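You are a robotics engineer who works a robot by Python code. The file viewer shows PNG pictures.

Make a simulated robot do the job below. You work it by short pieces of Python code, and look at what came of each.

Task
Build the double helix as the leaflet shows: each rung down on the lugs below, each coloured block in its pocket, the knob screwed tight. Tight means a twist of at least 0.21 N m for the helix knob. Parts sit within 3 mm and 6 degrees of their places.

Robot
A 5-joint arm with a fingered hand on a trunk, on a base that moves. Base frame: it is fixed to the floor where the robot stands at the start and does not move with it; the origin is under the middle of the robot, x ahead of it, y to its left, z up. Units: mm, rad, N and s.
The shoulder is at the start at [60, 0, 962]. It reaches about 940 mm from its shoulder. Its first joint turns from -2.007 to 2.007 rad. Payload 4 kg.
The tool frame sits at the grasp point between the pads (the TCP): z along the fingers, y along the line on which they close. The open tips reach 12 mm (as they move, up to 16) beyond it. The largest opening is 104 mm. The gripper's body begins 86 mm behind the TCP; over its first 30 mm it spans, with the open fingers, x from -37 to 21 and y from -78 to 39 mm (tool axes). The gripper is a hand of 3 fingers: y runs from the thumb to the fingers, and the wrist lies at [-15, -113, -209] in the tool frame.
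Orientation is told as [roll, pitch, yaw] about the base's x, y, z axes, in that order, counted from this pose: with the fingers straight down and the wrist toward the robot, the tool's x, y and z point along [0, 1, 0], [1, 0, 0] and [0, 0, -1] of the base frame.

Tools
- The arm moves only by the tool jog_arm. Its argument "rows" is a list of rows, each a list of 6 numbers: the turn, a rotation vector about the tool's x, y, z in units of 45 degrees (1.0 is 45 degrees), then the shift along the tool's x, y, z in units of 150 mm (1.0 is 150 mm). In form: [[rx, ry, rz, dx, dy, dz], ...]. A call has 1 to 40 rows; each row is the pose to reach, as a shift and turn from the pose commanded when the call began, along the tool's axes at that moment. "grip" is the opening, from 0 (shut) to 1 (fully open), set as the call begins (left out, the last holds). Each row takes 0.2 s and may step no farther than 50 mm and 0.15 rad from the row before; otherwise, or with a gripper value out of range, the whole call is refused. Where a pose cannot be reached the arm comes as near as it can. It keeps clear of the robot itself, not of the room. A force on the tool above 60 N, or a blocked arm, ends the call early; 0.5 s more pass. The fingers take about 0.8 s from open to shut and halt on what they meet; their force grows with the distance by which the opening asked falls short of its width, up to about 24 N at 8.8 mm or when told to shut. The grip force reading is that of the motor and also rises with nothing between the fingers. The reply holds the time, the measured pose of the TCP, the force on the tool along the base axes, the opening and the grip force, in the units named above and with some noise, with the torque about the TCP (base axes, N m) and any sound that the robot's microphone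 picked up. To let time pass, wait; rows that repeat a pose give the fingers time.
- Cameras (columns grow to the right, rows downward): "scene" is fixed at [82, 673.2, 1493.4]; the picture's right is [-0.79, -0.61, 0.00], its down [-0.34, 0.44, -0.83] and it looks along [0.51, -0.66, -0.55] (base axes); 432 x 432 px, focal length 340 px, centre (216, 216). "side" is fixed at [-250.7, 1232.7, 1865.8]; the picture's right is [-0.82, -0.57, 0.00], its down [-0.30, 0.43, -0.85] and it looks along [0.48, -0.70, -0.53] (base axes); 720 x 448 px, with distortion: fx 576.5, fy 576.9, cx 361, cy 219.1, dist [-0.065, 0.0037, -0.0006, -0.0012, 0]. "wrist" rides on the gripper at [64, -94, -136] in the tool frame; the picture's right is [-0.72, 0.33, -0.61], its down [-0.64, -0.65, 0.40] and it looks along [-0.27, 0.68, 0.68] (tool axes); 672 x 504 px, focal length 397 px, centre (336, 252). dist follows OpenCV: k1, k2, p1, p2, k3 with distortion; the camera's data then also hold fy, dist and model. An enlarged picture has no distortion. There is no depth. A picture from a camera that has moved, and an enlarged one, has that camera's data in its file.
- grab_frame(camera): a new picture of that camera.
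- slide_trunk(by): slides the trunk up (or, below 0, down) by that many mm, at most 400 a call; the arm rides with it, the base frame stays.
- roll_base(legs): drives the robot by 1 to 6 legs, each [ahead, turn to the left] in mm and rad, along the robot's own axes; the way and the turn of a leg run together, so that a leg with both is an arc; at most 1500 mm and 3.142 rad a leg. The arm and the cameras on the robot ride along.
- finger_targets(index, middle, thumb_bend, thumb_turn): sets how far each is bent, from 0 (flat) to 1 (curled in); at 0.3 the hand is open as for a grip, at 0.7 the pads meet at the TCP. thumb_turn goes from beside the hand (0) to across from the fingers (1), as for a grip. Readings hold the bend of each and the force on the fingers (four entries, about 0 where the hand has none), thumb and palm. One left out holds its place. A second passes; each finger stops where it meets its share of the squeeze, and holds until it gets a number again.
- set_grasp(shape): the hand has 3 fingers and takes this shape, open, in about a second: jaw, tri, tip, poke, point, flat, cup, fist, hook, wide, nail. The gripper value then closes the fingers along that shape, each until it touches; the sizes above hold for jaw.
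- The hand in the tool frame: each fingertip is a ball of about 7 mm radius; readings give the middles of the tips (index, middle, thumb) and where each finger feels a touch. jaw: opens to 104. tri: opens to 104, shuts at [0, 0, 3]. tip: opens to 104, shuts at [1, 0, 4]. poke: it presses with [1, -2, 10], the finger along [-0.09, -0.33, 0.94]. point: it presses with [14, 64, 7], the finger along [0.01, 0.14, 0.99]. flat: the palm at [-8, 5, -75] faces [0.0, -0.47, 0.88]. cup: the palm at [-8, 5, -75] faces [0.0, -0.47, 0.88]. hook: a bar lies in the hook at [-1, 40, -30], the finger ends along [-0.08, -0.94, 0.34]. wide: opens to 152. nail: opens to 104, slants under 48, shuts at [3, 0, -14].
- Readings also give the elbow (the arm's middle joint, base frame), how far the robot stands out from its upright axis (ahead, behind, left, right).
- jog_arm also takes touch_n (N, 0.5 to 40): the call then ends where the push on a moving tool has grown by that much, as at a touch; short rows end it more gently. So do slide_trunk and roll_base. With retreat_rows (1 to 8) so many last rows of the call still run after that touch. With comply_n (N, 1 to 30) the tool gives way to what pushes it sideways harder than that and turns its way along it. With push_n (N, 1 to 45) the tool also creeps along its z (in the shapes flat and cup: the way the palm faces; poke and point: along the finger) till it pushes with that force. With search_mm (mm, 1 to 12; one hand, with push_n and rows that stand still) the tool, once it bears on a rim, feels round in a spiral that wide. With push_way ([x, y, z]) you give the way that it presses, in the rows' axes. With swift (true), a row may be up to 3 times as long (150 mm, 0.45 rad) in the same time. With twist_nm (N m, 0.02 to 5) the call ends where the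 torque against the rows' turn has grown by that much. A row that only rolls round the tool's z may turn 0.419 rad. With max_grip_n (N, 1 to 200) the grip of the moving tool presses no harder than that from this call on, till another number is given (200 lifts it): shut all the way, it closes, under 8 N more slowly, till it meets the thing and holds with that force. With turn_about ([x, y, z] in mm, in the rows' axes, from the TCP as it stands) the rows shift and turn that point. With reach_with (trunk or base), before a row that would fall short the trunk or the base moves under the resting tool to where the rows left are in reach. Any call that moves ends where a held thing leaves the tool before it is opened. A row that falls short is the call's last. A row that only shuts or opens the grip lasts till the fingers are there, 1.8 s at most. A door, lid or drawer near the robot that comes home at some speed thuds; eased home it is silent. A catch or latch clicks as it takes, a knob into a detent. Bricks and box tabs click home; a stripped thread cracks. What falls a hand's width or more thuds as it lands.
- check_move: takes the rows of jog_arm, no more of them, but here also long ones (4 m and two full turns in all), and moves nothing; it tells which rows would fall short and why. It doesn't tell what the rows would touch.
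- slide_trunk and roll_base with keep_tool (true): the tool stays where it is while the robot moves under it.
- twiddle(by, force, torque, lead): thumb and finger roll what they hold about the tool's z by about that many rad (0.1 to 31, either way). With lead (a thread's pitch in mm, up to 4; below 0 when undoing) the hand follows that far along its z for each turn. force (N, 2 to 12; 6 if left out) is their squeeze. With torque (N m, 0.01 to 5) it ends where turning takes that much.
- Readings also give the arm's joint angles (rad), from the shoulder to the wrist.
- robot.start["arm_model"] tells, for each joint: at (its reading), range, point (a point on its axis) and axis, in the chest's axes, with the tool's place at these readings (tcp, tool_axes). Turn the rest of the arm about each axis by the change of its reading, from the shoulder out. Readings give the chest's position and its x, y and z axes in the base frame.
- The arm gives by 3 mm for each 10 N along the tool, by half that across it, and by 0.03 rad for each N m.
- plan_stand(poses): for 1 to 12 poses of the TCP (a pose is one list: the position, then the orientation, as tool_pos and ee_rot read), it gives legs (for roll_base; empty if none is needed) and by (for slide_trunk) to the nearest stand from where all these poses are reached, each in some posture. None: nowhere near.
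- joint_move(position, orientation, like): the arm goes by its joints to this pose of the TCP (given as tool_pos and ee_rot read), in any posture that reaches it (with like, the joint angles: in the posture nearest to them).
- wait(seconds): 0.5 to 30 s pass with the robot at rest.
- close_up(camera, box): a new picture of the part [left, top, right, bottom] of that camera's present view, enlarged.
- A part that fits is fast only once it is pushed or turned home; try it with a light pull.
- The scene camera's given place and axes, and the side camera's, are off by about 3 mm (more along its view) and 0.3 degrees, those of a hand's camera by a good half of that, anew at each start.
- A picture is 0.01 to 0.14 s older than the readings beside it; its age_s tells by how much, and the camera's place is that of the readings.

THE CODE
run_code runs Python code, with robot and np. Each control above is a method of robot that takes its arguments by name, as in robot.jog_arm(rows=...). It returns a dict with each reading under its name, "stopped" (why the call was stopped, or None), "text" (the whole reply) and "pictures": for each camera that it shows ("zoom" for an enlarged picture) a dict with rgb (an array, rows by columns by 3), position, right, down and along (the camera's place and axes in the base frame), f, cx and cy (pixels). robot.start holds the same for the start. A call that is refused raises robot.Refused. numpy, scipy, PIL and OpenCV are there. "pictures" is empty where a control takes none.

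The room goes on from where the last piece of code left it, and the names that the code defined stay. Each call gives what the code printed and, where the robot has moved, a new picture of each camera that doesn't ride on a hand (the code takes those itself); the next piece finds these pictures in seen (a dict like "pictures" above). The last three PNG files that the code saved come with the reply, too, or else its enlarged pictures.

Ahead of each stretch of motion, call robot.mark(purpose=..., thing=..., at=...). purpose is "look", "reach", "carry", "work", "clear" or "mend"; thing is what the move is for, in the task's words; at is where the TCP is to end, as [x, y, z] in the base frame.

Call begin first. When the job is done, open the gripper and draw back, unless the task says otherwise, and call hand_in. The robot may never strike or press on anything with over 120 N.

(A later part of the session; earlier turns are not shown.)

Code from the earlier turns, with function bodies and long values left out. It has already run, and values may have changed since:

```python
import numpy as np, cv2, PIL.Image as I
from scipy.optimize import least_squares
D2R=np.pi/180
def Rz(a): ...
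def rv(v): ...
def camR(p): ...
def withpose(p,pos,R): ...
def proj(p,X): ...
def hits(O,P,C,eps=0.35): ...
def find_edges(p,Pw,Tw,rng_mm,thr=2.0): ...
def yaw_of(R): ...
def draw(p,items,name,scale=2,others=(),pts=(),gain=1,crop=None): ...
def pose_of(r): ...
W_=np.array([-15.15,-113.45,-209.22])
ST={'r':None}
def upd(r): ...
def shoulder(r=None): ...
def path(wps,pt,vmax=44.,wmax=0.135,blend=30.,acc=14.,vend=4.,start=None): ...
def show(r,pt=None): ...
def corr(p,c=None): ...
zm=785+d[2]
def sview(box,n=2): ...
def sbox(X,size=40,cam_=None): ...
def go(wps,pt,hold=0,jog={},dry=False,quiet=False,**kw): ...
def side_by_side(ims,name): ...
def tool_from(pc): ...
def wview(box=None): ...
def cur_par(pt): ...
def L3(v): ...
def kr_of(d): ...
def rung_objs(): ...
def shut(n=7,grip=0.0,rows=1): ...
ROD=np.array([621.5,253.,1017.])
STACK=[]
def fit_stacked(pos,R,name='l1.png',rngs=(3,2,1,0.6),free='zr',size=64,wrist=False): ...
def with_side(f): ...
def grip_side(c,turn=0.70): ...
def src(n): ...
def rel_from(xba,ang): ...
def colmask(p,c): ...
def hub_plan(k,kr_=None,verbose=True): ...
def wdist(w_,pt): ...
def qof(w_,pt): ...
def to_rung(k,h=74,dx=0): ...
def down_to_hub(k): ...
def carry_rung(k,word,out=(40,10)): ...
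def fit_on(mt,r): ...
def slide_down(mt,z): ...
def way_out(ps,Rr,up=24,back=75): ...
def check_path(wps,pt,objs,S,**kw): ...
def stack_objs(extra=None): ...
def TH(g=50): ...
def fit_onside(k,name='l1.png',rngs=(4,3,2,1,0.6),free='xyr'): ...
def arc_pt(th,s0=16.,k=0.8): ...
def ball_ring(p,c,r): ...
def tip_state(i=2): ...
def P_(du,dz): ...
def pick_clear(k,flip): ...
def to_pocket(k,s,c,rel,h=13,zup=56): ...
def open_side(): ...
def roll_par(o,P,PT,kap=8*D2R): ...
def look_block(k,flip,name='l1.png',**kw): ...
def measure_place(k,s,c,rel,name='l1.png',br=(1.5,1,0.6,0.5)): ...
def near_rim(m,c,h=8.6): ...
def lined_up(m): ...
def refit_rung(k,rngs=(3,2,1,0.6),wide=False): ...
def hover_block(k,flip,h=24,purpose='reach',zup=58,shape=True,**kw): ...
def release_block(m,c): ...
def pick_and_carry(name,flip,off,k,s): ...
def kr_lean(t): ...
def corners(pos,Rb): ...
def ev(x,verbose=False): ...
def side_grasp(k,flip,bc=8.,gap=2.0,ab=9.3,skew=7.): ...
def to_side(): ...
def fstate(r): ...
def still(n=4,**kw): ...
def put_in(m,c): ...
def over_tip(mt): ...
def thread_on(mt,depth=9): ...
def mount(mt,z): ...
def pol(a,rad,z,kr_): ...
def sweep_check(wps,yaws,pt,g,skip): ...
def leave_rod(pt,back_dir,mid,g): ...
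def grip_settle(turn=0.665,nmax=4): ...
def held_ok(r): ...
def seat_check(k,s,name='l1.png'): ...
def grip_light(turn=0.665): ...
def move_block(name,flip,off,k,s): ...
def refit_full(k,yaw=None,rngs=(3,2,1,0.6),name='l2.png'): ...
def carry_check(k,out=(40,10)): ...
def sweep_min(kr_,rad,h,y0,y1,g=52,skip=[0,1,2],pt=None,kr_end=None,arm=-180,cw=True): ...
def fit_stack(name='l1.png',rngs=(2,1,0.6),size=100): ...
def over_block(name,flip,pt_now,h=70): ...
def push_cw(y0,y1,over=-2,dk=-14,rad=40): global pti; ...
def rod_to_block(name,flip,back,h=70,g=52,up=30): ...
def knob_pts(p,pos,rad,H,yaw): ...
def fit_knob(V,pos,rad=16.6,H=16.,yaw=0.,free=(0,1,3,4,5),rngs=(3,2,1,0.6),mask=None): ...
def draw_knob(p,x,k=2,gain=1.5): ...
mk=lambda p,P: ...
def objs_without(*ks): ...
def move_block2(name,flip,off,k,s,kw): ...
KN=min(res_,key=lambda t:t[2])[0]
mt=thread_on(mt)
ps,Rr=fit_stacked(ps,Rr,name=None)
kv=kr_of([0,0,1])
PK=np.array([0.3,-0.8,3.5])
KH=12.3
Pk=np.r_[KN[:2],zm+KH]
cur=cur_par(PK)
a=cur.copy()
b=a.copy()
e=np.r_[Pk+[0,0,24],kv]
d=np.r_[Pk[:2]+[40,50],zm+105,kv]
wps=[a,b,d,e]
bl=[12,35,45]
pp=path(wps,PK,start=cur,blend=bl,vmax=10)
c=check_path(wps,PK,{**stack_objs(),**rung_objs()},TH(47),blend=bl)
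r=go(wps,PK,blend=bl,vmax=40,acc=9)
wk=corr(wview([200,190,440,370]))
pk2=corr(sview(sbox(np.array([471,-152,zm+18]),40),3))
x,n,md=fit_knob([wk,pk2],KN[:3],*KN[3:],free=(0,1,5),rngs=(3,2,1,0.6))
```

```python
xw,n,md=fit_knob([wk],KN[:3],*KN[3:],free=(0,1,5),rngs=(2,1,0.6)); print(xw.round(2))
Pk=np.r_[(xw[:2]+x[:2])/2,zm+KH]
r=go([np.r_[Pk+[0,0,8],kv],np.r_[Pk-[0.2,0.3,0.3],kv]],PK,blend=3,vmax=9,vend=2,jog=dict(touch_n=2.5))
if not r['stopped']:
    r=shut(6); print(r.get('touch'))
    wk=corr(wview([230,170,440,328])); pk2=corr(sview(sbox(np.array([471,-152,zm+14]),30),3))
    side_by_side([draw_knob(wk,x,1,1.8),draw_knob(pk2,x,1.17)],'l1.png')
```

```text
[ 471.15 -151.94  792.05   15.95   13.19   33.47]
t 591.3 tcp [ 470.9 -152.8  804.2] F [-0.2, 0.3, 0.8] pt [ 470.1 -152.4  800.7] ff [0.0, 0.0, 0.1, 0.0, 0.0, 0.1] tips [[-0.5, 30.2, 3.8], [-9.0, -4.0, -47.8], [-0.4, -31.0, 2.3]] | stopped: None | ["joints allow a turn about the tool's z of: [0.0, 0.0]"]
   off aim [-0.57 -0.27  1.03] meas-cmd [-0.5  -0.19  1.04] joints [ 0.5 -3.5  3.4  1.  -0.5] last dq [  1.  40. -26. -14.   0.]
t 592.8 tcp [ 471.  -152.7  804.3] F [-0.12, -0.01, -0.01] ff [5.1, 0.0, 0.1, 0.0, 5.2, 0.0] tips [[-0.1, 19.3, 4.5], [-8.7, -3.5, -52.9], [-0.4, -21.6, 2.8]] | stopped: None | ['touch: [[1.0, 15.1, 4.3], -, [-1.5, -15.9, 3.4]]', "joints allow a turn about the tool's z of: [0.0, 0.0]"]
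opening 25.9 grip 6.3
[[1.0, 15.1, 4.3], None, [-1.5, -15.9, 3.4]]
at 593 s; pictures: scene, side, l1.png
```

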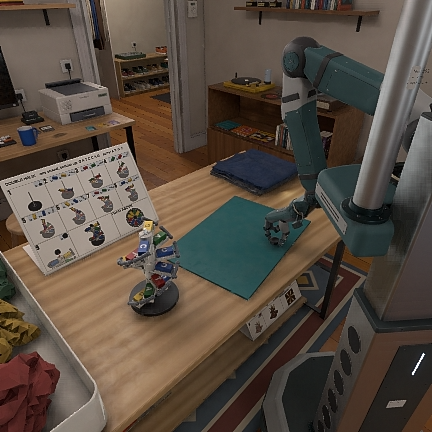

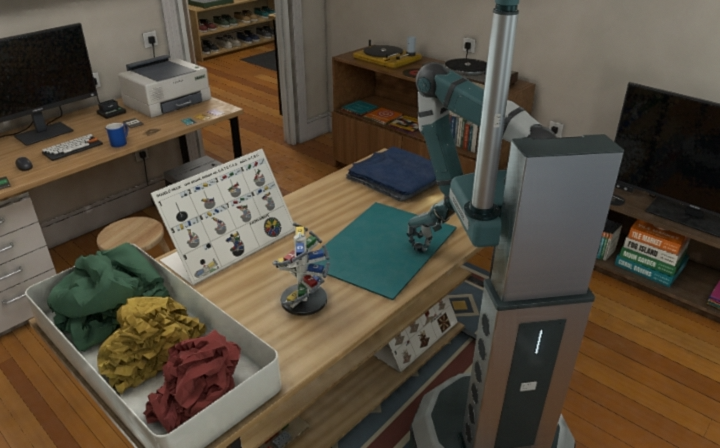

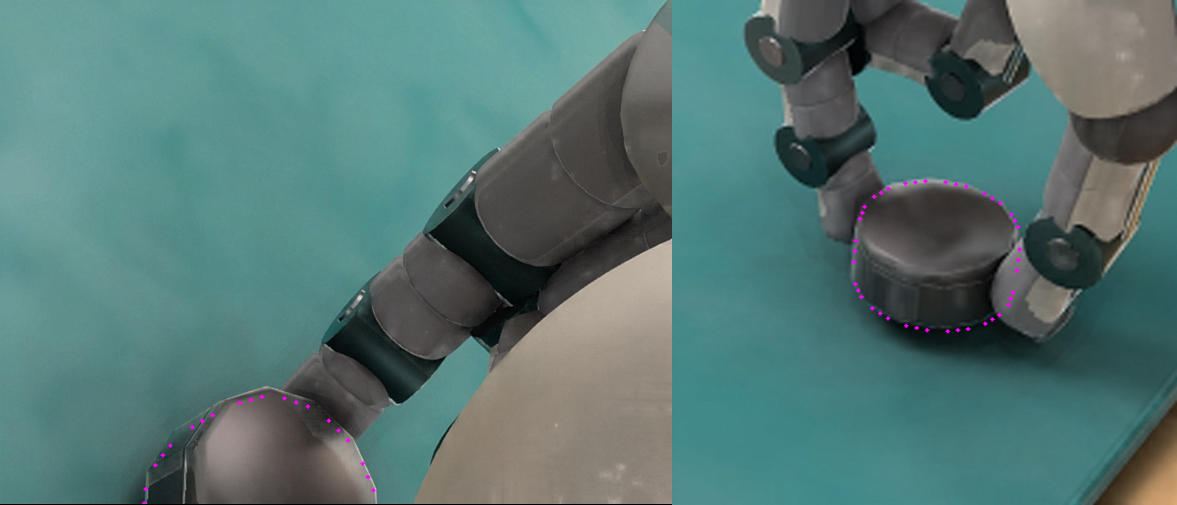

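```python
KB=[250,250,410,370]
wk0=corr(wview(KB)); 
KR,KZ0,KZ1=15.95,4.4,17.55
def knob_model(p,pos,R,hand=None):
    a=np.arange(12)*np.pi/6; V=np.c_[KR*np.cos(a),KR*np.sin(a)]; P=[];T=[]; cam=R.T@(p['position']-pos)
    for i in range(12):
        A,B=V[i],V[(i+1)%12]; n=(A+B)/2; front=n@(cam[:2]-n)>0; t3=np.r_[(B-A)/np.linalg.norm(B-A),0]
        for t in (0.2,0.4,0.6,0.8): P.append(np.r_[A+(B-A)*t,KZ0 if front else KZ1]); T.append(t3)
        n0=(V[i-1]+A)/2; f0=n0@(cam[:2]-n0)>0
        if f0!=front:
            for t in (0.2,0.4,0.6,0.8): P.append(np.r_[A,KZ0+(KZ1-KZ0)*t]); T.append([0,0,1.])
    P=np.array(P); T=np.array(T)
    if hand is not None:
        Pw=P@R.T+pos; d=p['position']-Pw; L=np.linalg.norm(d,axis=1); d/=L[:,None]; keep=np.ones(len(P),bool)
        for s in hand:
            v=s[:3]-Pw; t=np.clip((v*d).sum(1),0,L); keep&=np.linalg.norm(v-t[:,None]*d,axis=1)>s[3]+0.8
        P,T=P[keep],T[keep]
    return P,T
def hand_world(g=None):
    r=ST['r']; p,R=pose_of(r); T=np.array(r['fingertips']); g=(T[0,1]-T[2,1])-14.5 if g is None else g
    S=TH(g); S[:,:3]=S[:,:3]@R.T+p; return S
def fit_knob6(V,pos,R,free=(0,1,2,3,4,5),rngs=(2.5,1.5,0.8,0.5),prior=(0.05,0.05,0.05,0.03,0.03,0.01),hand=True):
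    free=list(free); H=hand_world() if hand else None; x=np.zeros(6); pr=np.array(prior)
    def un(x): return pos+x[:3],rv(x[3:]*D2R)@R
    for rg in rngs:
        a,b=un(x); obs=[]
        for p in V:
            P,T=knob_model(p,a,b,H); q,n,ok,w,ppm=find_edges(p,P@b.T+a,T@b.T,rg); obs.append((p,P[ok],q[ok],n[ok],w[ok]/ppm))
        def res(d):
            y=x.copy(); y[free]=d; a,b=un(y); r=np.concatenate([((proj(p,P@b.T+a)-q)*n).sum(1)*w for p,P,q,n,w in obs]); f=max(0.12,rg*0.25)
            return np.r_[np.sign(r)*f*np.sqrt(np.log1p((r/f)**2)),(y*pr)[free]]
        x[free]=least_squares(res,x[free]).x
    r=res(x[free]); a,b=un(x); return a,b,dict(n=[len(o[1]) for o in obs],med=round(float(np.median(np.abs(r))),3),dx=x.round(2))
def draw_k6(p,pos,R,k=1,gain=1.7):
    im=draw(p,[],None,k,gain=gain); P,_=knob_model(p,pos,R,hand_world())
    for u,v in proj(p,P@R.T+pos)*k: cv2.circle(im,(int((u-.5)*16),int((v-.5)*16)),20,(255,0,255),-1,cv2.LINE_AA,4)
    return im
best=None
for y in (0,8,15,22):
    a,b,inf=fit_knob6([wk0],np.r_[KN[:2],zm],Rz(y*D2R),free=(0,1,5)); print(y,a.round(2),round(yaw_of(b),1),inf)
    if best is None or inf['med']<best[2]['med']: best=(a,b,inf)
kp,kR=best[:2]; tp,R=tool_from(wk0); krel=(R.T@(kp-tp),R.T@kR); print('in hand',krel[0].round(2),'axis',krel[1][:,2].round(3))
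a2,b2,inf=fit_knob6([pk2],kp,kR,free=(0,1)); print(a2.round(2),inf)
side_by_side([draw_k6(wk0,kp,kR),draw_k6(pk2,a2,b2,1.17)],'l1.png')
```

```text
numpy/_core/fromnumeric.py:3860: RuntimeWarning: Mean of empty slice.
  return _methods._mean(a, axis=axis, dtype=dtype,
numpy/_core/_methods.py:144: RuntimeWarning: invalid value encountered in scalar divide
  ret = ret.dtype.type(ret / rcount)
0 [ 470.6  -151.77  787.67] 0.0 {'n': [0], 'med': 0.0, 'dx': array([0., 0., 0., 0., 0., 0.])}
8 [ 470.6  -151.77  787.67] 8.0 {'n': [0], 'med': 0.0, 'dx': array([0., 0., 0., 0., 0., 0.])}
15 [ 470.6  -151.77  787.67] 15.0 {'n': [0], 'med': 0.0, 'dx': array([0., 0., 0., 0., 0., 0.])}
22 [ 470.6  -151.77  787.67] 22.0 {'n': [0], 'med': 0.0, 'dx': array([0., 0., 0., 0., 0., 0.])}
in hand [ 0.64 -0.73 16.57] axis [-0.    -0.001 -1.   ]
[ 471.35 -152.24  787.67] {'n': [40], 'med': 0.084, 'dx': array([ 0.76, -0.47,  0.  ,  0.  ,  0.  ,  0.  ])}
at 593 s; pictures: l1.png
```

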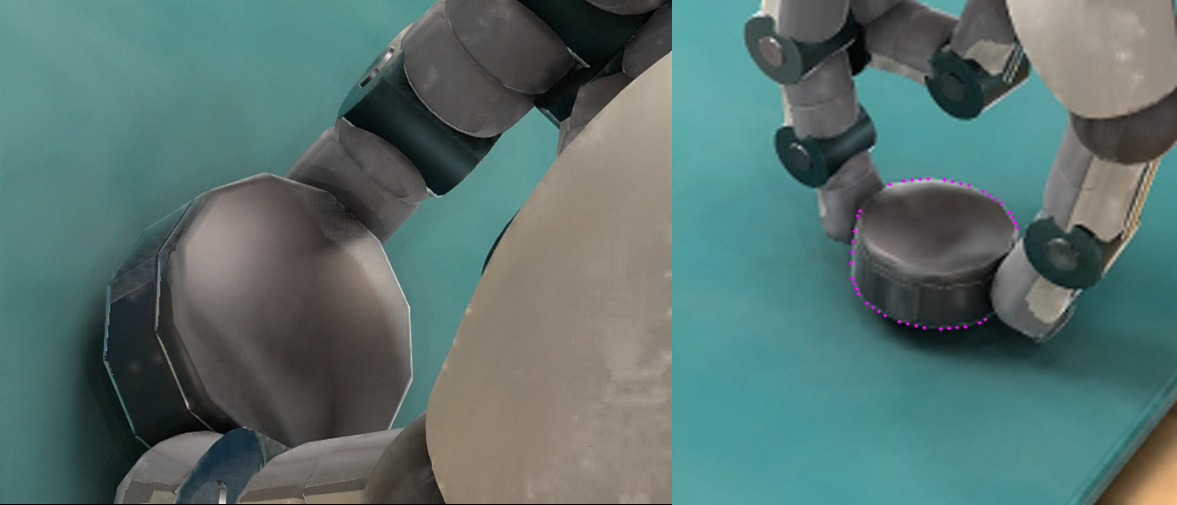

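```python
def hand_world(g=None):
    r=ST['r']; p,R=pose_of(r); T=np.array(r['fingertips']); g=(T[0,1]-T[2,1])-14.5 if g is None else g
    S=TH(g)[:36]; S=S[(S[:,2]>-45)&(S[:,1]<0)|(S[:,2]>-20)]; S[:,:3]=S[:,:3]@R.T+p; return S
best=None
for y in (0,8,15,22):
    a,b,inf=fit_knob6([wk0],np.r_[KN[:2],zm],Rz(y*D2R),free=(0,1,5)); print(y,a.round(2),round(yaw_of(b),1),inf)
    if best is None or inf['med']<best[2]['med']: best=(a,b,inf)
kp,kR=best[:2]; tp,R=tool_from(wk0); krel=(R.T@(kp-tp),R.T@kR); print('in hand',krel[0].round(2),'axis',krel[1][:,2].round(3))
a3,b3,inf=fit_knob6([wk0],kp,kR); print('6dof',inf)
side_by_side([draw_k6(wk0,kp,kR),draw_k6(wk0,a3,b3)],'l1.png')
```

```text
0 [ 471.79 -151.38  787.67] 5.5 {'n': [37], 'med': 0.051, 'dx': array([1.2 , 0.39, 0.  , 0.  , 0.  , 5.51])}
8 [ 471.8  -151.38  787.67] 5.5 {'n': [37], 'med': 0.044, 'dx': array([ 1.2 ,  0.4 ,  0.  ,  0.  ,  0.  , -2.48])}
15 [ 471.88 -151.34  787.67] 19.5 {'n': [36], 'med': 0.067, 'dx': array([1.29, 0.43, 0.  , 0.  , 0.  , 4.47])}
22 [ 471.82 -151.37  787.67] 37.1 {'n': [36], 'med': 0.053, 'dx': array([ 1.22,  0.4 ,  0.  ,  0.  ,  0.  , 15.07])}
in hand [ 1.14  0.43 16.57] axis [-0.    -0.001 -1.   ]
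6dof {'n': [35], 'med': 0.039, 'dx': array([ 1.62, -0.95, -1.89, -0.79, -1.75,  0.56])}
at 593 s; pictures: l1.png
```

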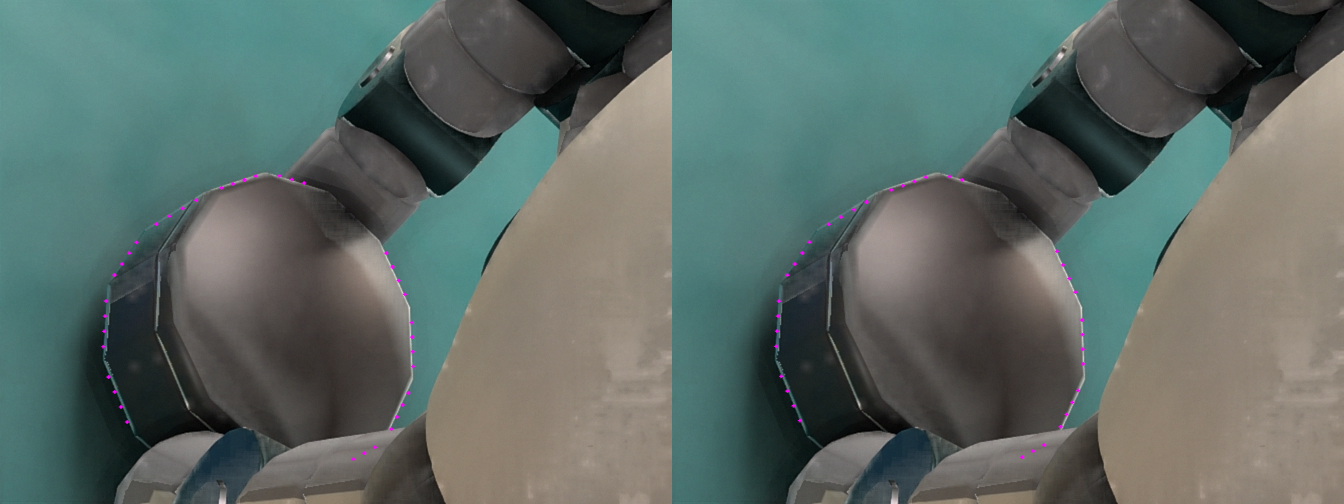

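```python
KP=np.array([0.7,-0.2,16.6])
cur=cur_par(KP); a=cur.copy(); a[2]+=22; b=cur+[55,75,120,0,0]; b[3:]=kv
c_=np.r_[ROD[0]-25,ROD[1]-115,ROD[2]+30,kv]; d=np.r_[ROD[:2],ROD[2]+24,kv]; e=np.r_[ROD[:2],ROD[2]+12,kv]
wps=[a,b,c_,d,e]; bl=[12,50,55,10]
pp=path(wps,KP,start=cur,blend=bl,vmax=10); print(min(np.linalg.norm(p+R@W_-shoulder()) for p,R in pp))
S=np.r_[TH(31),[[0,0,8,17]]]; c=check_path(wps,KP,stack_objs(),S,blend=bl); print(c)
robot.mark(purpose='carry',thing='helix knob',at=L3(np.r_[ROD[:2],ROD[2]+14]))
r=go(wps,KP,blend=bl,vmax=36,acc=8,vend=2.5)
wk=corr(wview([210,250,410,400])); sk=corr(sview(sbox(ROD+[0,0,8],30),4))
p,R=pose_of(r); kp,kR=p+R@KP,R@krel[1]
side_by_side([draw_k6(wk,kp,kR),draw_k6(sk,kp,kR,1.17,1.3)],'l1.png')
```

```text
294.6205014474218
{'s6': (18.8, 79, 68, 69), 's5': (46.1, 79, 68, 69), 's4': (74.5, 79, 68, 69)}
t 597.5 tcp [ 622.5  251.4 1046. ] F [-0.4, 0.2, -0.3] pt [ 622.   251.8 1029.4] ff [5.4, 0.0, 0.0, 0.1, 5.5, 0.0] tips [[-0.1, 19.3, 4.5], [-8.2, -1.5, -58.4], [-0.4, -21.6, 2.8]] | stopped: None | ['touch: [[1.1, 14.8, 2.7], -, [-1.4, -15.5, 2.2]]', "joints allow a turn about the tool's z of: [0.0, 0.0]"]
   off aim [-0.03 -0.43  1.05] meas-cmd [ 0.35 -0.33  0.89] joints [ 0.6 -1.9  0.8 -0.2 -2.9] last dq [ -6.  32. -16. -15.  -0.]
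at 597 s; pictures: scene, side, l1.png
```

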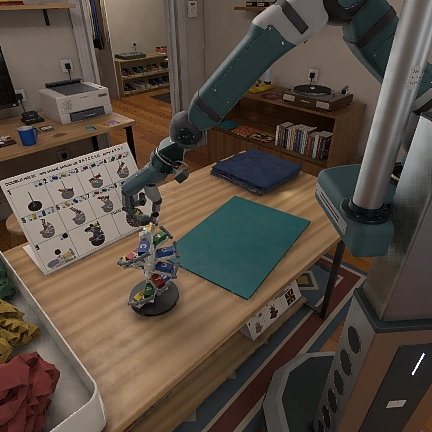

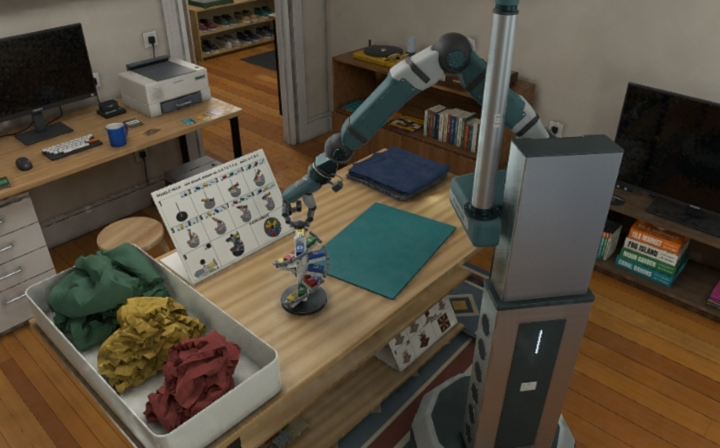

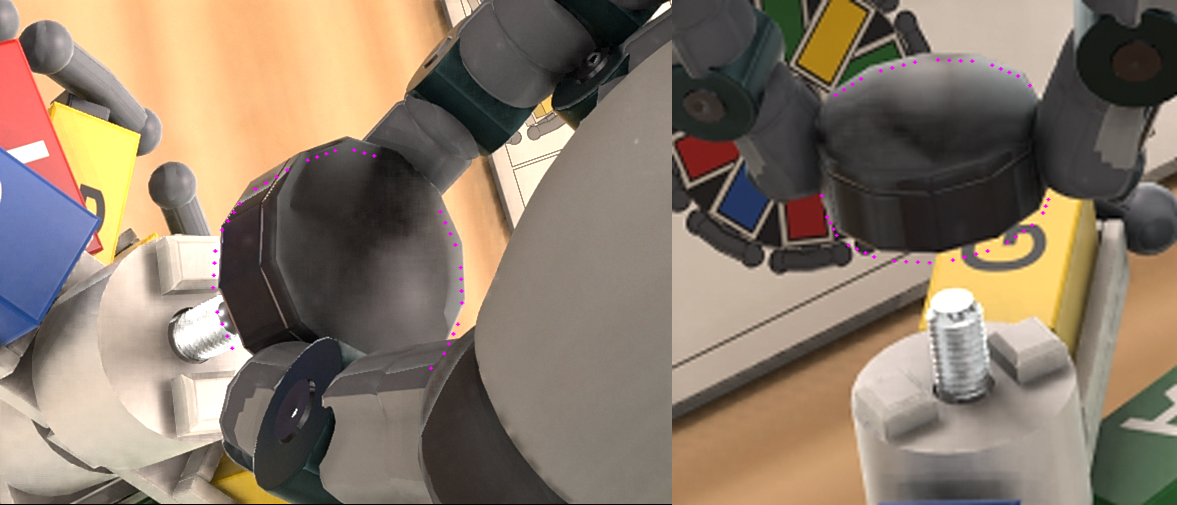

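```python
def hub_pts(p,H):
    a=np.arange(48)*np.pi/24; C=np.c_[np.cos(a),np.sin(a),0*a]; T=np.c_[-np.sin(a),np.cos(a),0*a]; z=STACK[-1][1][2]+27.7
    P=C*16.0+np.r_[ROD[:2],z]; TT=T
    v=p['position'][:2]-ROD[:2]; v/=np.linalg.norm(v); n=np.r_[-v[1],v[0],0]
    zs=np.linspace(z+3,ROD[2]-2.5,8); Pr=np.array([np.r_[ROD[:2],zz]+s*3.85*n for zz in zs for s in (-1,1)]); Tr=np.tile([0,0,1.],(len(Pr),1))
    lug=np.abs(np.sin(a-(yaw_of(STACK[-1][2])+126)*D2R))<0.42
    return P[~lug],TT[~lug],Pr,Tr
def occl(p,Pw,S):
    d=p['position']-Pw; L=np.linalg.norm(d,axis=1); d=d/L[:,None]; keep=np.ones(len(Pw),bool)
    for s in S:
        v=s[:3]-Pw; t=np.clip((v*d).sum(1),0,L); keep&=np.linalg.norm(v-t[:,None]*d,axis=1)>s[3]+0.8
    return keep
def hub_shift(p,kp,free=(0,1),rngs=(2,1,0.6),show_=False):
    """where the hub and the rod seem to be in this picture, against ROD"""
    S=hand_world(); P,T,Pr,Tr=hub_pts(p,S); P=np.r_[P,Pr]; T=np.r_[T,Tr]
    keep=occl(p,P,S)&~hits([('cyl',17,3.5,18.5)],P-kp,p['position']-kp,0); P,T=P[keep],T[keep]; x=np.zeros(3); free=list(free)
    for rg in rngs:
        q,n,ok,w,ppm=find_edges(p,P+x,T,rg)
        def res(d):
            y=x.copy(); y[free]=d; r=(((proj(p,P+y)-q)*n).sum(1)*w/ppm)[ok]; f=max(0.12,rg*0.25); return np.r_[np.sign(r)*f*np.sqrt(np.log1p((r/f)**2)),d*0.1]
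        x[free]=least_squares(res,x[free]).x
    return x,int(ok.sum()),np.median(np.abs(res(x[free]))),P
def knob_state(kp,kR,name='l1.png',yaws=(0,),rngs=(2.5,1.5,0.8,0.5)):
    wk=corr(wview([210,250,410,400])); sk=corr(sview(sbox(ROD+[0,0,6],30),4))
    xs,ns,ms,Ps=hub_shift(sk,kp); xw,nw,mw,Pw_=hub_shift(wk,kp); print('hub in scene',xs.round(2),ns,round(ms,2),'in wrist',xw.round(2),nw,round(mw,2))
    if nw>8: wk=withpose(wk,wk['position']-xw+xs,camR(wk))
    out=[fit_knob6([wk,sk],kp,kR@Rz(y*D2R),rngs=rngs) for y in yaws]; a,b,inf=min(out,key=lambda o:o[2]['med']/sum(o[2]['n']))
    print('knob foot - rod tip',(a-ROD-xs).round(2),'lean',np.degrees(b[:2,2]).round(2),'yaw %.1f'%(yaw_of(b)%30),inf)
    ims=[]
    for p,k,P,x in ((wk,1,Pw_,xs),(sk,1.17,Ps,xs)):
        im=draw_k6(p,a,b,k,1.3)
        for u,v in proj(p,P+x)*k: cv2.circle(im,(int((u-.5)*16),int((v-.5)*16)),18,(0,255,0),-1,cv2.LINE_AA,4)
        ims.append(im)
    side_by_side(ims,name); return a,b,xs
kp2,kR2,xs=knob_state(kp+[0,0,1],kR,yaws=(0,8,-8))
```

```text
hub in scene [-0.21  0.01  0.  ] 47 0.1 in wrist [0.5  1.07 0.  ] 22 0.07
knob foot - rod tip [-0.39 -0.1  14.68] lean [ 1.78 -0.31] yaw 19.5 {'n': [35, 40], 'med': 0.064, 'dx': array([-0.58,  0.34,  0.64,  0.41,  1.97,  9.12])}
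at 597 s; pictures: l1.png
```

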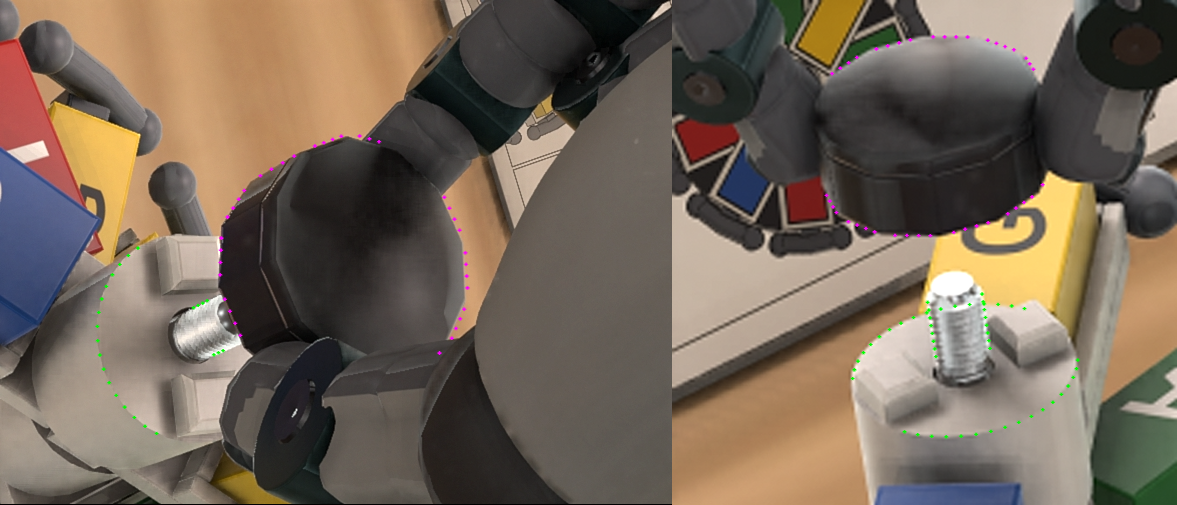

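```python
def knob_to(kp_,z,jog={},**kw):
    cur=cur_par(KP); tg=cur.copy(); tg[:3]+=np.r_[ROD[:2]+xs[:2],z]-kp_; tg[3:]=kv
    via=tg.copy(); via[2]=cur[2]*0.4+tg[2]*0.6
    return go([via,tg],KP,blend=1,jog=jog,**kw)
kR_up=Rz(yaw_of(kR2)*D2R)
kp2b=kp2+kR2[:,2]*11-[0,0,11]      # take the head's middle, as the knob has not tilted in the hand
print((kp2b-ROD-xs).round(2))
r=knob_to((kp2+kp2b)/2,ROD[2]+2.5,jog=dict(touch_n=2),vmax=4,vend=1.5,acc=2)
p,R=pose_of(r)
kp3,kR3,xs=knob_state(np.r_[ROD[:2],ROD[2]+2.5],kR_up)
```

```text
[-0.05 -0.16 14.68]
t 598.8 tcp [ 623.4  251.8 1032.6] F [0.3, 0.4, 0.2] pt [ 622.8  252.2 1016. ] ff [5.2, 0.0, 0.1, 0.1, 5.2, 0.0] tips [[-0.1, 19.3, 4.5], [-8.2, -1.5, -58.4], [0.4, -21.9, 2.1]] | stopped: None | ['touch: [[2.0, 14.6, 2.5], -, [-0.9, -15.6, 1.5]]', "joints allow a turn about the tool's z of: [0.0, 0.0]"]
   off aim [ 0.98 -0.05 -0.33] meas-cmd [ 0.74  0.17 -0.28] joints [ 0.3  1.9 -2.4 -0.1 -1.2] last dq [-0.  8. -0. -8.  0.]
hub in scene [-0.03 -0.22  0.  ] 32 0.06 in wrist [0.28 0.81 0.  ] 17 0.03
knob foot - rod tip [-0.08 -0.05  2.46] lean [ 0.93 -1.25] yaw 20.7 {'n': [26, 41], 'med': 0.077, 'dx': array([-0.12, -0.27, -0.04,  1.26,  0.92,  1.26])}
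at 599 s; pictures: scene, side, l1.png
```

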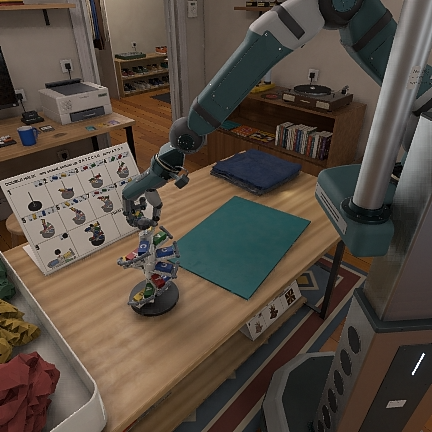

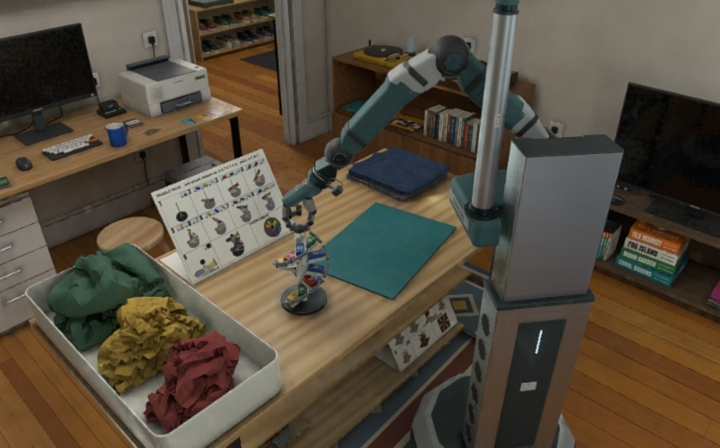

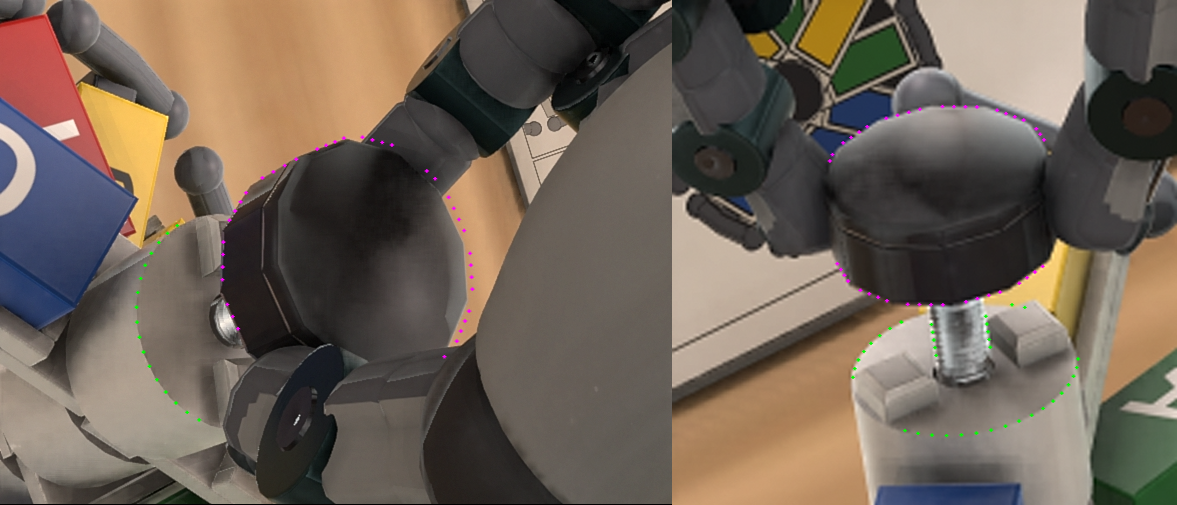

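```python
cur=cur_par(KP); tg=cur.copy(); tg[2]-=11
r=go([tg],KP,vmax=0.8,vend=0.8,acc=1,jog=dict(touch_n=2)); print(r['text'][-300:])
z3=pose_of(r)[0][2]-1032.6
kp4,kR4,xs=knob_state(kp3+[0,0,z3],kR3)
```

```text
t 602.4 tcp [ 625.1  251.6 1021. ] F [-0.5, -0.1, -1.7] pt [ 624.5  252.1 1004.4] ff [5.1, 0.1, 0.0, 0.0, 5.3, 0.0] tips [[-0.1, 19.3, 4.5], [-8.2, -1.5, -58.4], [0.4, -21.9, 2.1]] | stopped: stopped in row 14: the force on the tool changed by as much as was asked; the commanded pose now lies on the row's line, as far along as the tool got | ['touch: [[0.8, 14.3, 2.4], -, [-1.1, -15.6, 1.9]]', "joints allow a turn about the tool's z of: [0.0, 0.0]", "stopped in row 14: the force on the tool changed by as much as was asked; the commanded pose now lies on the row's line, as far along as the tool got"]
   off aim [ 2.47 -0.01 -0.88] meas-cmd [ 2.47 -0.01 -1.35] joints [ 2.   6.2 -5.9 -2.9 -2.3] last dq [-0.  3. -0. -3.  0.]
 286.0, 666.0, 326.0]
chest position: [100.3, -93.3, 1246.5]
chest axes: [[0.6697, -0.7426, 0.0001], [0.7426, 0.6697, -0.0003], [0.0001, 0.0003, 1.0]]
stopped in row 14: the force on the tool changed by as much as was asked; the commanded pose now lies on the row's line, as far along as the tool got
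hub in scene [-0.   0.1  0. ] 19 0.02 in wrist [0.65 0.84 0.  ] 16 0.03
knob foot - rod tip [-0.67 -0.2  -8.52] lean [ 2.97 -0.63] yaw 18.4 {'n': [37, 46], 'med': 0.106, 'dx': array([-0.56,  0.17,  0.62, -0.7 ,  2.08, -2.34])}
at 602 s; pictures: scene, side, l1.png
```

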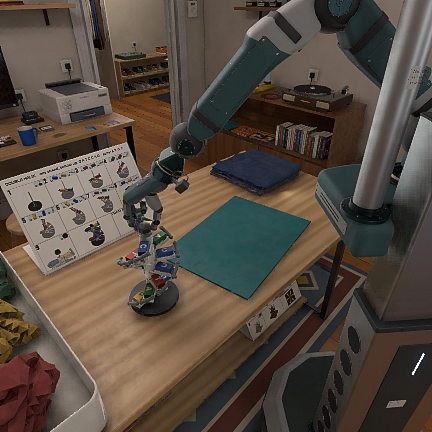

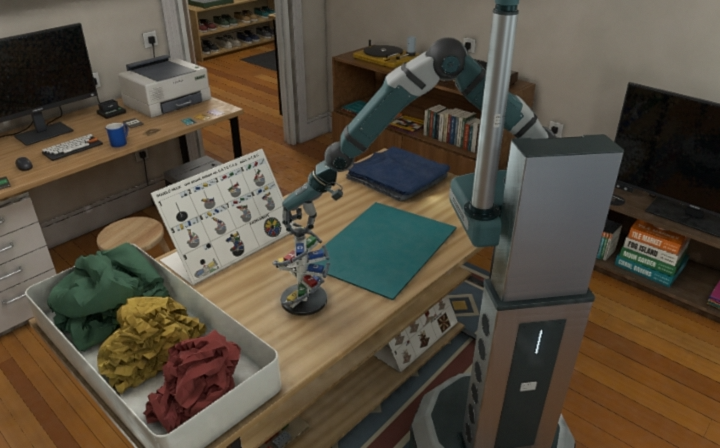

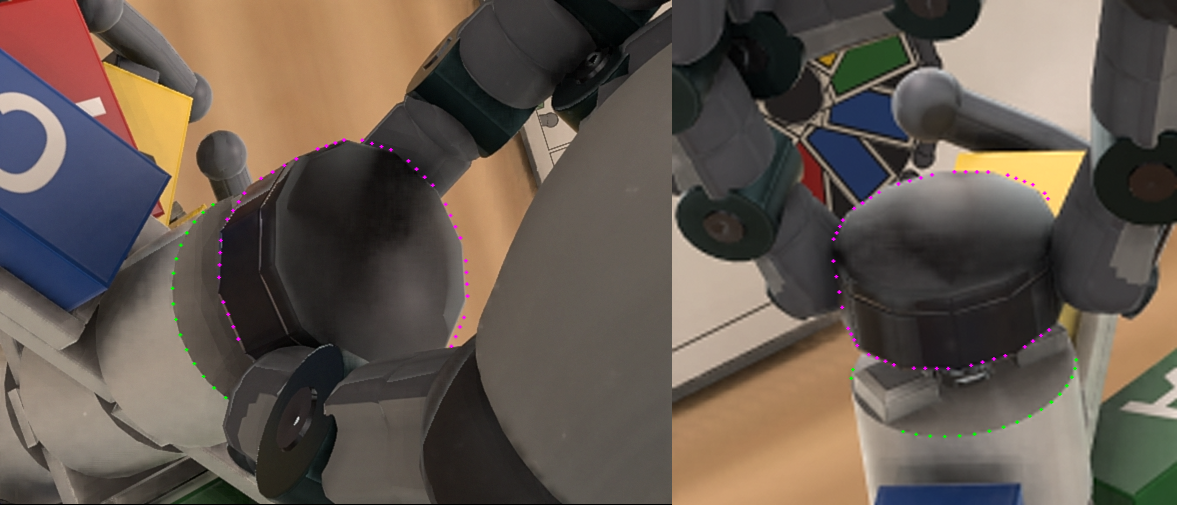

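```python
r=upd(robot.wait(seconds=0.5)); show(r); print(r['wrist_torque'])
s1=sview(sbox(ROD+[0,0,-4],20),5)
try:
    sd=robot.close_up(camera='side',box=[275,210,325,250])['pictures']['zoom']['rgb']
except Exception as e: print(e); sd=np.zeros((10,10,3),np.uint8)
side_by_side([draw(s1,[],None,2,gain=1.7),np.clip(sd*1.5,0,255).astype(np.uint8)],'l1.png')
```

```text
t 602.9 tcp [ 625.1  251.7 1021. ] F [-0.17, 0.8, -1.71] ff [5.0, 0.1, 0.1, 0.0, 5.3, 0.0] tips [[-0.1, 19.3, 4.5], [-8.2, -1.5, -58.4], [0.4, -21.9, 2.1]] | stopped: None | ['touch: [[0.6, 14.3, 3.6], -, [-1.1, -15.6, 2.5]]']
[0.0, 0.0, 0.02]
at 603 s; pictures: scene, side, l1.png
```

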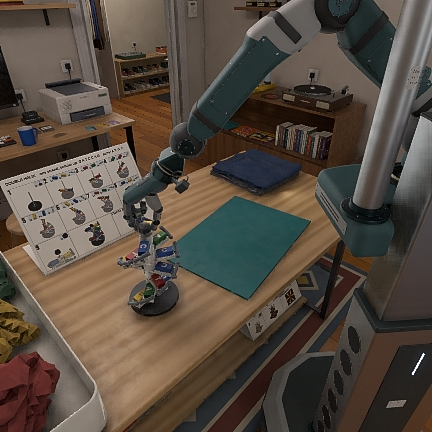

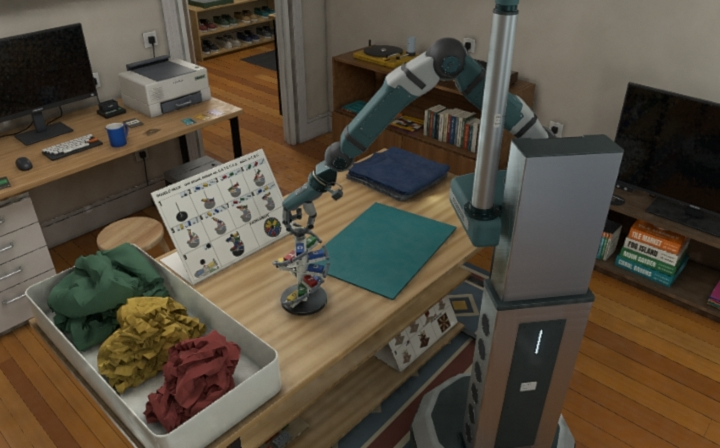

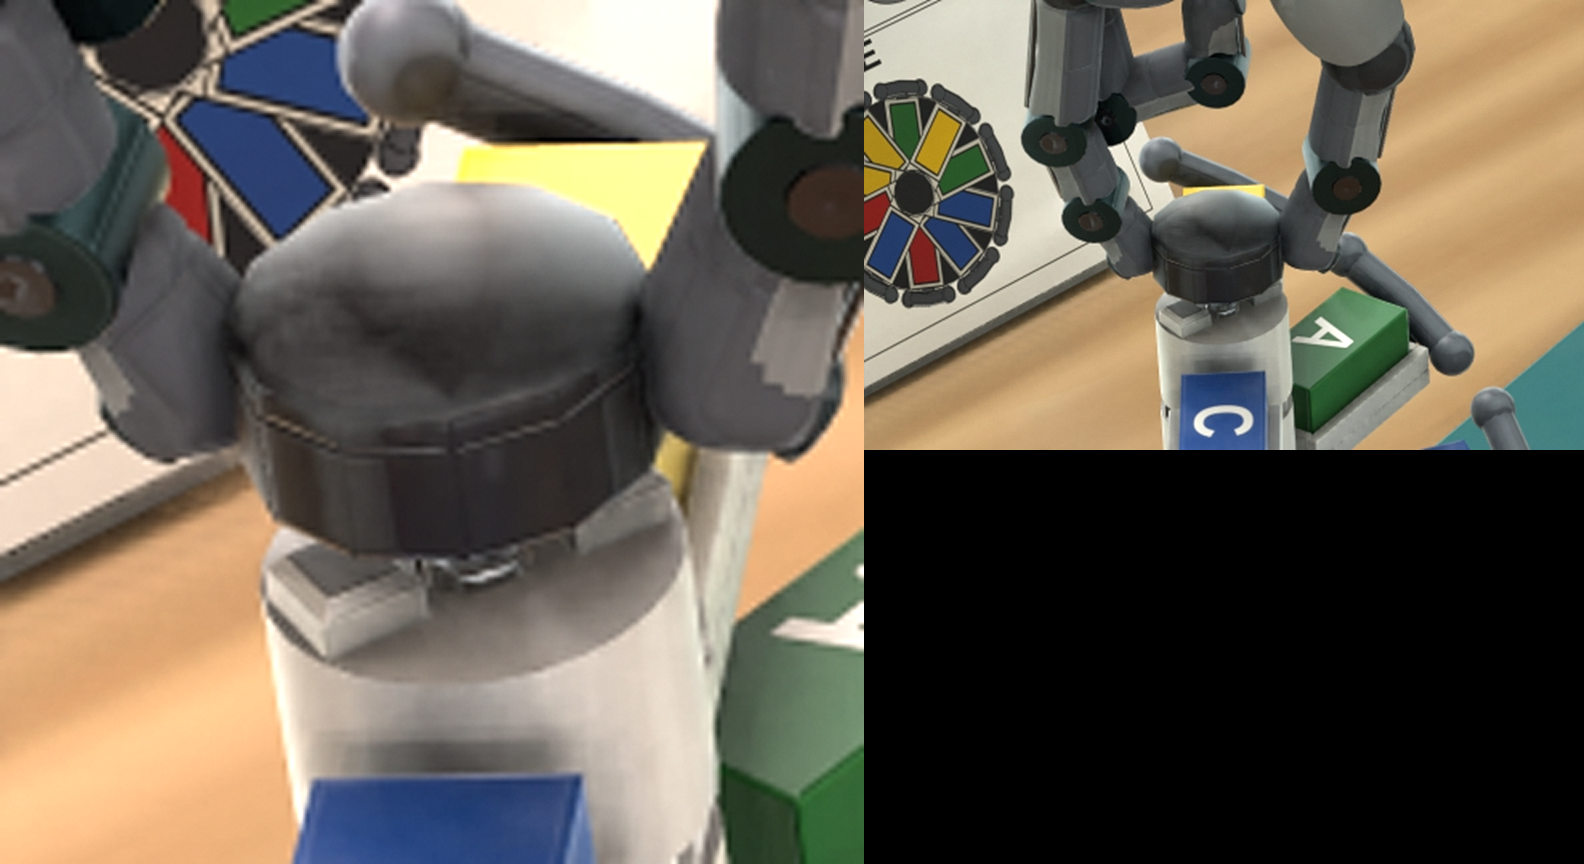

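```python
robot.mark(purpose='work',thing='helix knob',at=L3(np.r_[ROD[:2],1013.5]))
r=upd(robot.jog_arm(rows=[[0,0,0,0,0,2.2/150]],grip=0.235,max_grip_n=200)); show(r); print(r['opening'],r['grip_force'])
r=upd(robot.twiddle(by=6.28,force=6,torque=0.15,lead=1.25)); show(r); print(r['text'])
kp5,kR5,xs=knob_state(kp4-[0,0,1.25],Rz(yaw_of(kR4)*D2R),yaws=(0,8,15,22))
```

```text
t 603.5 tcp [ 625.1  251.6 1020.6] F [0.3, 0.2, 3.6] ff [8.8, 0.0, 0.0, 0.1, 8.5, 0.0] tips [[-0.3, 18.7, 4.6], [-8.2, -1.5, -58.4], [0.1, -20.8, 3.0]] | stopped: None | ['touch: [[1.5, 14.1, 4.6], -, [-0.9, -15.6, 2.7]]', "joints allow a turn about the tool's z of: [0.0, 0.0]"]
25.6 8.3
t 624.0 tcp [ 622.6  252.7 1018.9] F [0.0, 0.2, 0.7] ff [0.0, 0.1, 0.0, 0.0, 0.0, 0.1] tips [[5.8, 22.3, 4.7], [-8.8, -2.7, -50.7], [-5.3, -24.1, 3.0]] | stopped: None | ['fingers rolled: 6.301', 'strokes: 10']
t: 624.0
tool_pos: [622.6, 252.7, 1018.9]
ee_rot: [0.0, -0.002, 0.657]
ft_force: [0.0, 0.2, 0.7]
wrist_torque: [-0.01, 0.01, -0.01]
opening: 32.8
grip_force: 0.1
shape: tip
bend: [0.58, 0.95, 0.58, 1.0]
finger forces: [0.0, 0.1, 0.0, 0.0, 0.0, 0.1]
fingertips: [[5.8, 22.3, 4.7], [-8.8, -2.7, -50.7], [-5.3, -24.1, 3.0]]
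joint angles: [-1.492, 0.717, 0.0, 1.731, 0.0, 0.045, 0.0]
elbow: [341.4, 15.6, 1476.0]
trunk travel left (down, up): [-759.0, 231.0]
robot x, y, heading: [100.2, -93.6, -0.839]
stands out: [286.0, 286.0, 668.0, 326.0]
chest position: [100.2, -93.5, 1246.5]
chest axes: [[0.6699, -0.7424, 0.0001], [0.7424, 0.6699, -0.0002], [0.0001, 0.0001, 1.0]]
fingers rolled: 6.301
strokes: 10
hub in scene [-0.01  0.14  0.  ] 19 0.04 in wrist [-0.27  1.26  0.  ] 13 0.03
knob foot - rod tip [ -0.63  -0.61 -10.44] lean [3.94 1.16] yaw 21.1 {'n': [37, 49], 'med': 0.08, 'dx': array([  0.04,  -0.37,  -0.68,  -1.58,   3.81, -12.37])}
at 624 s; pictures: scene, side, l1.png
```

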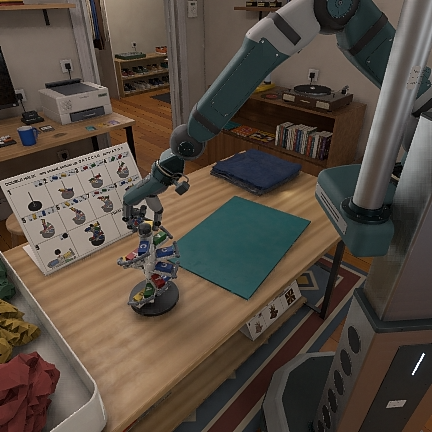

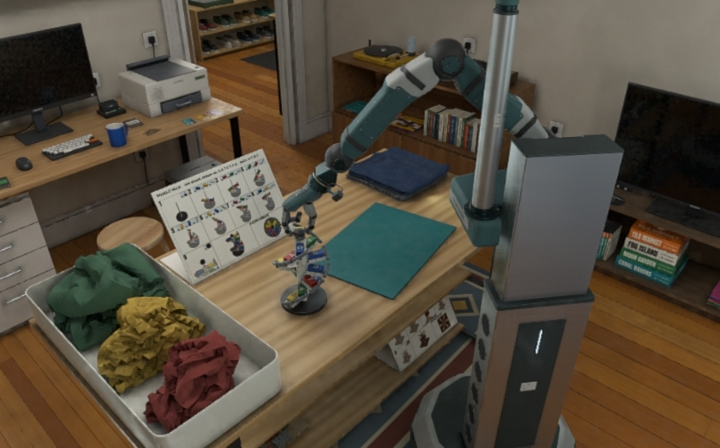

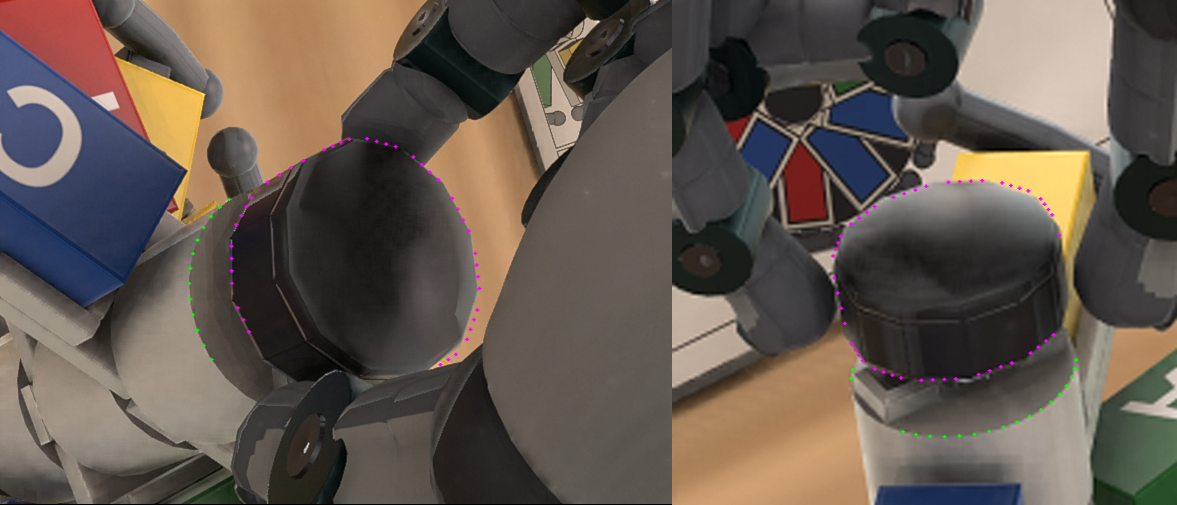

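```python
def knob_z(z0,name='l1.png'):
    sk=corr(sview(sbox(ROD+[0,0,-4],30),4)); out=[fit_knob6([sk],np.r_[ROD[:2],z0],Rz(y*D2R),free=(0,1,2,5),prior=(0.6,0.6,0.02,1,1,0.01)) for y in (0,7,15,22)]
    a,b,inf=min(out,key=lambda o:o[2]['med']); print('knob foot z %.2f'%a[2],'xy off',(a[:2]-ROD[:2]).round(2),'yaw %.1f'%(yaw_of(b)%30),inf['n'],inf['med'])
    if name: side_by_side([draw_k6(sk,a,b,2,1.4),draw(wview([210,250,410,400]),[],None,1,gain=1.2)],name)
    return a,b
ka,kb=knob_z(kp5[2],None)
r=upd(robot.twiddle(by=18,force=6,torque=0.1,lead=1.7)); show(r); print(r['text'][-260:])
ka2,kb2=knob_z(ka[2]-r['fingers rolled']/6.283*1.7)
```

```text
knob foot z 1005.91 xy off [ 0.03 -0.02] yaw 22.6 [51] 0.082
t 674.0 tcp [ 623.   250.7 1013.7] F [-0.51, -1.57, -0.06] ff [8.1, 0.0, 0.0, 0.0, 9.4, 0.1] tips [[1.4, 13.8, 4.0], [-8.4, -2.7, -58.3], [-0.3, -25.6, 2.6]] | stopped: the wrist has no room to roll | ['touch: [[0.9, 8.9, 4.5], -, [1.0, -21.3, 2.9]]', 'fingers rolled: 14.923', 'strokes: 21', 'stopped: the wrist has no room to roll']
.1, -93.7, -0.839]
stands out: [286.0, 286.0, 661.0, 326.0]
chest position: [101.6, -94.3, 1245.6]
chest axes: [[0.6699, -0.7425, -0.0001], [0.7425, 0.6699, -0.0001], [0.0001, 0.0, 1.0]]
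fingers rolled: 14.923
strokes: 21
stopped: the wrist has no room to roll
knob foot z 1001.18 xy off [-0.04 -0.06] yaw 23.1 [19] 0.039
at 674 s; pictures: scene, side, l1.png
```

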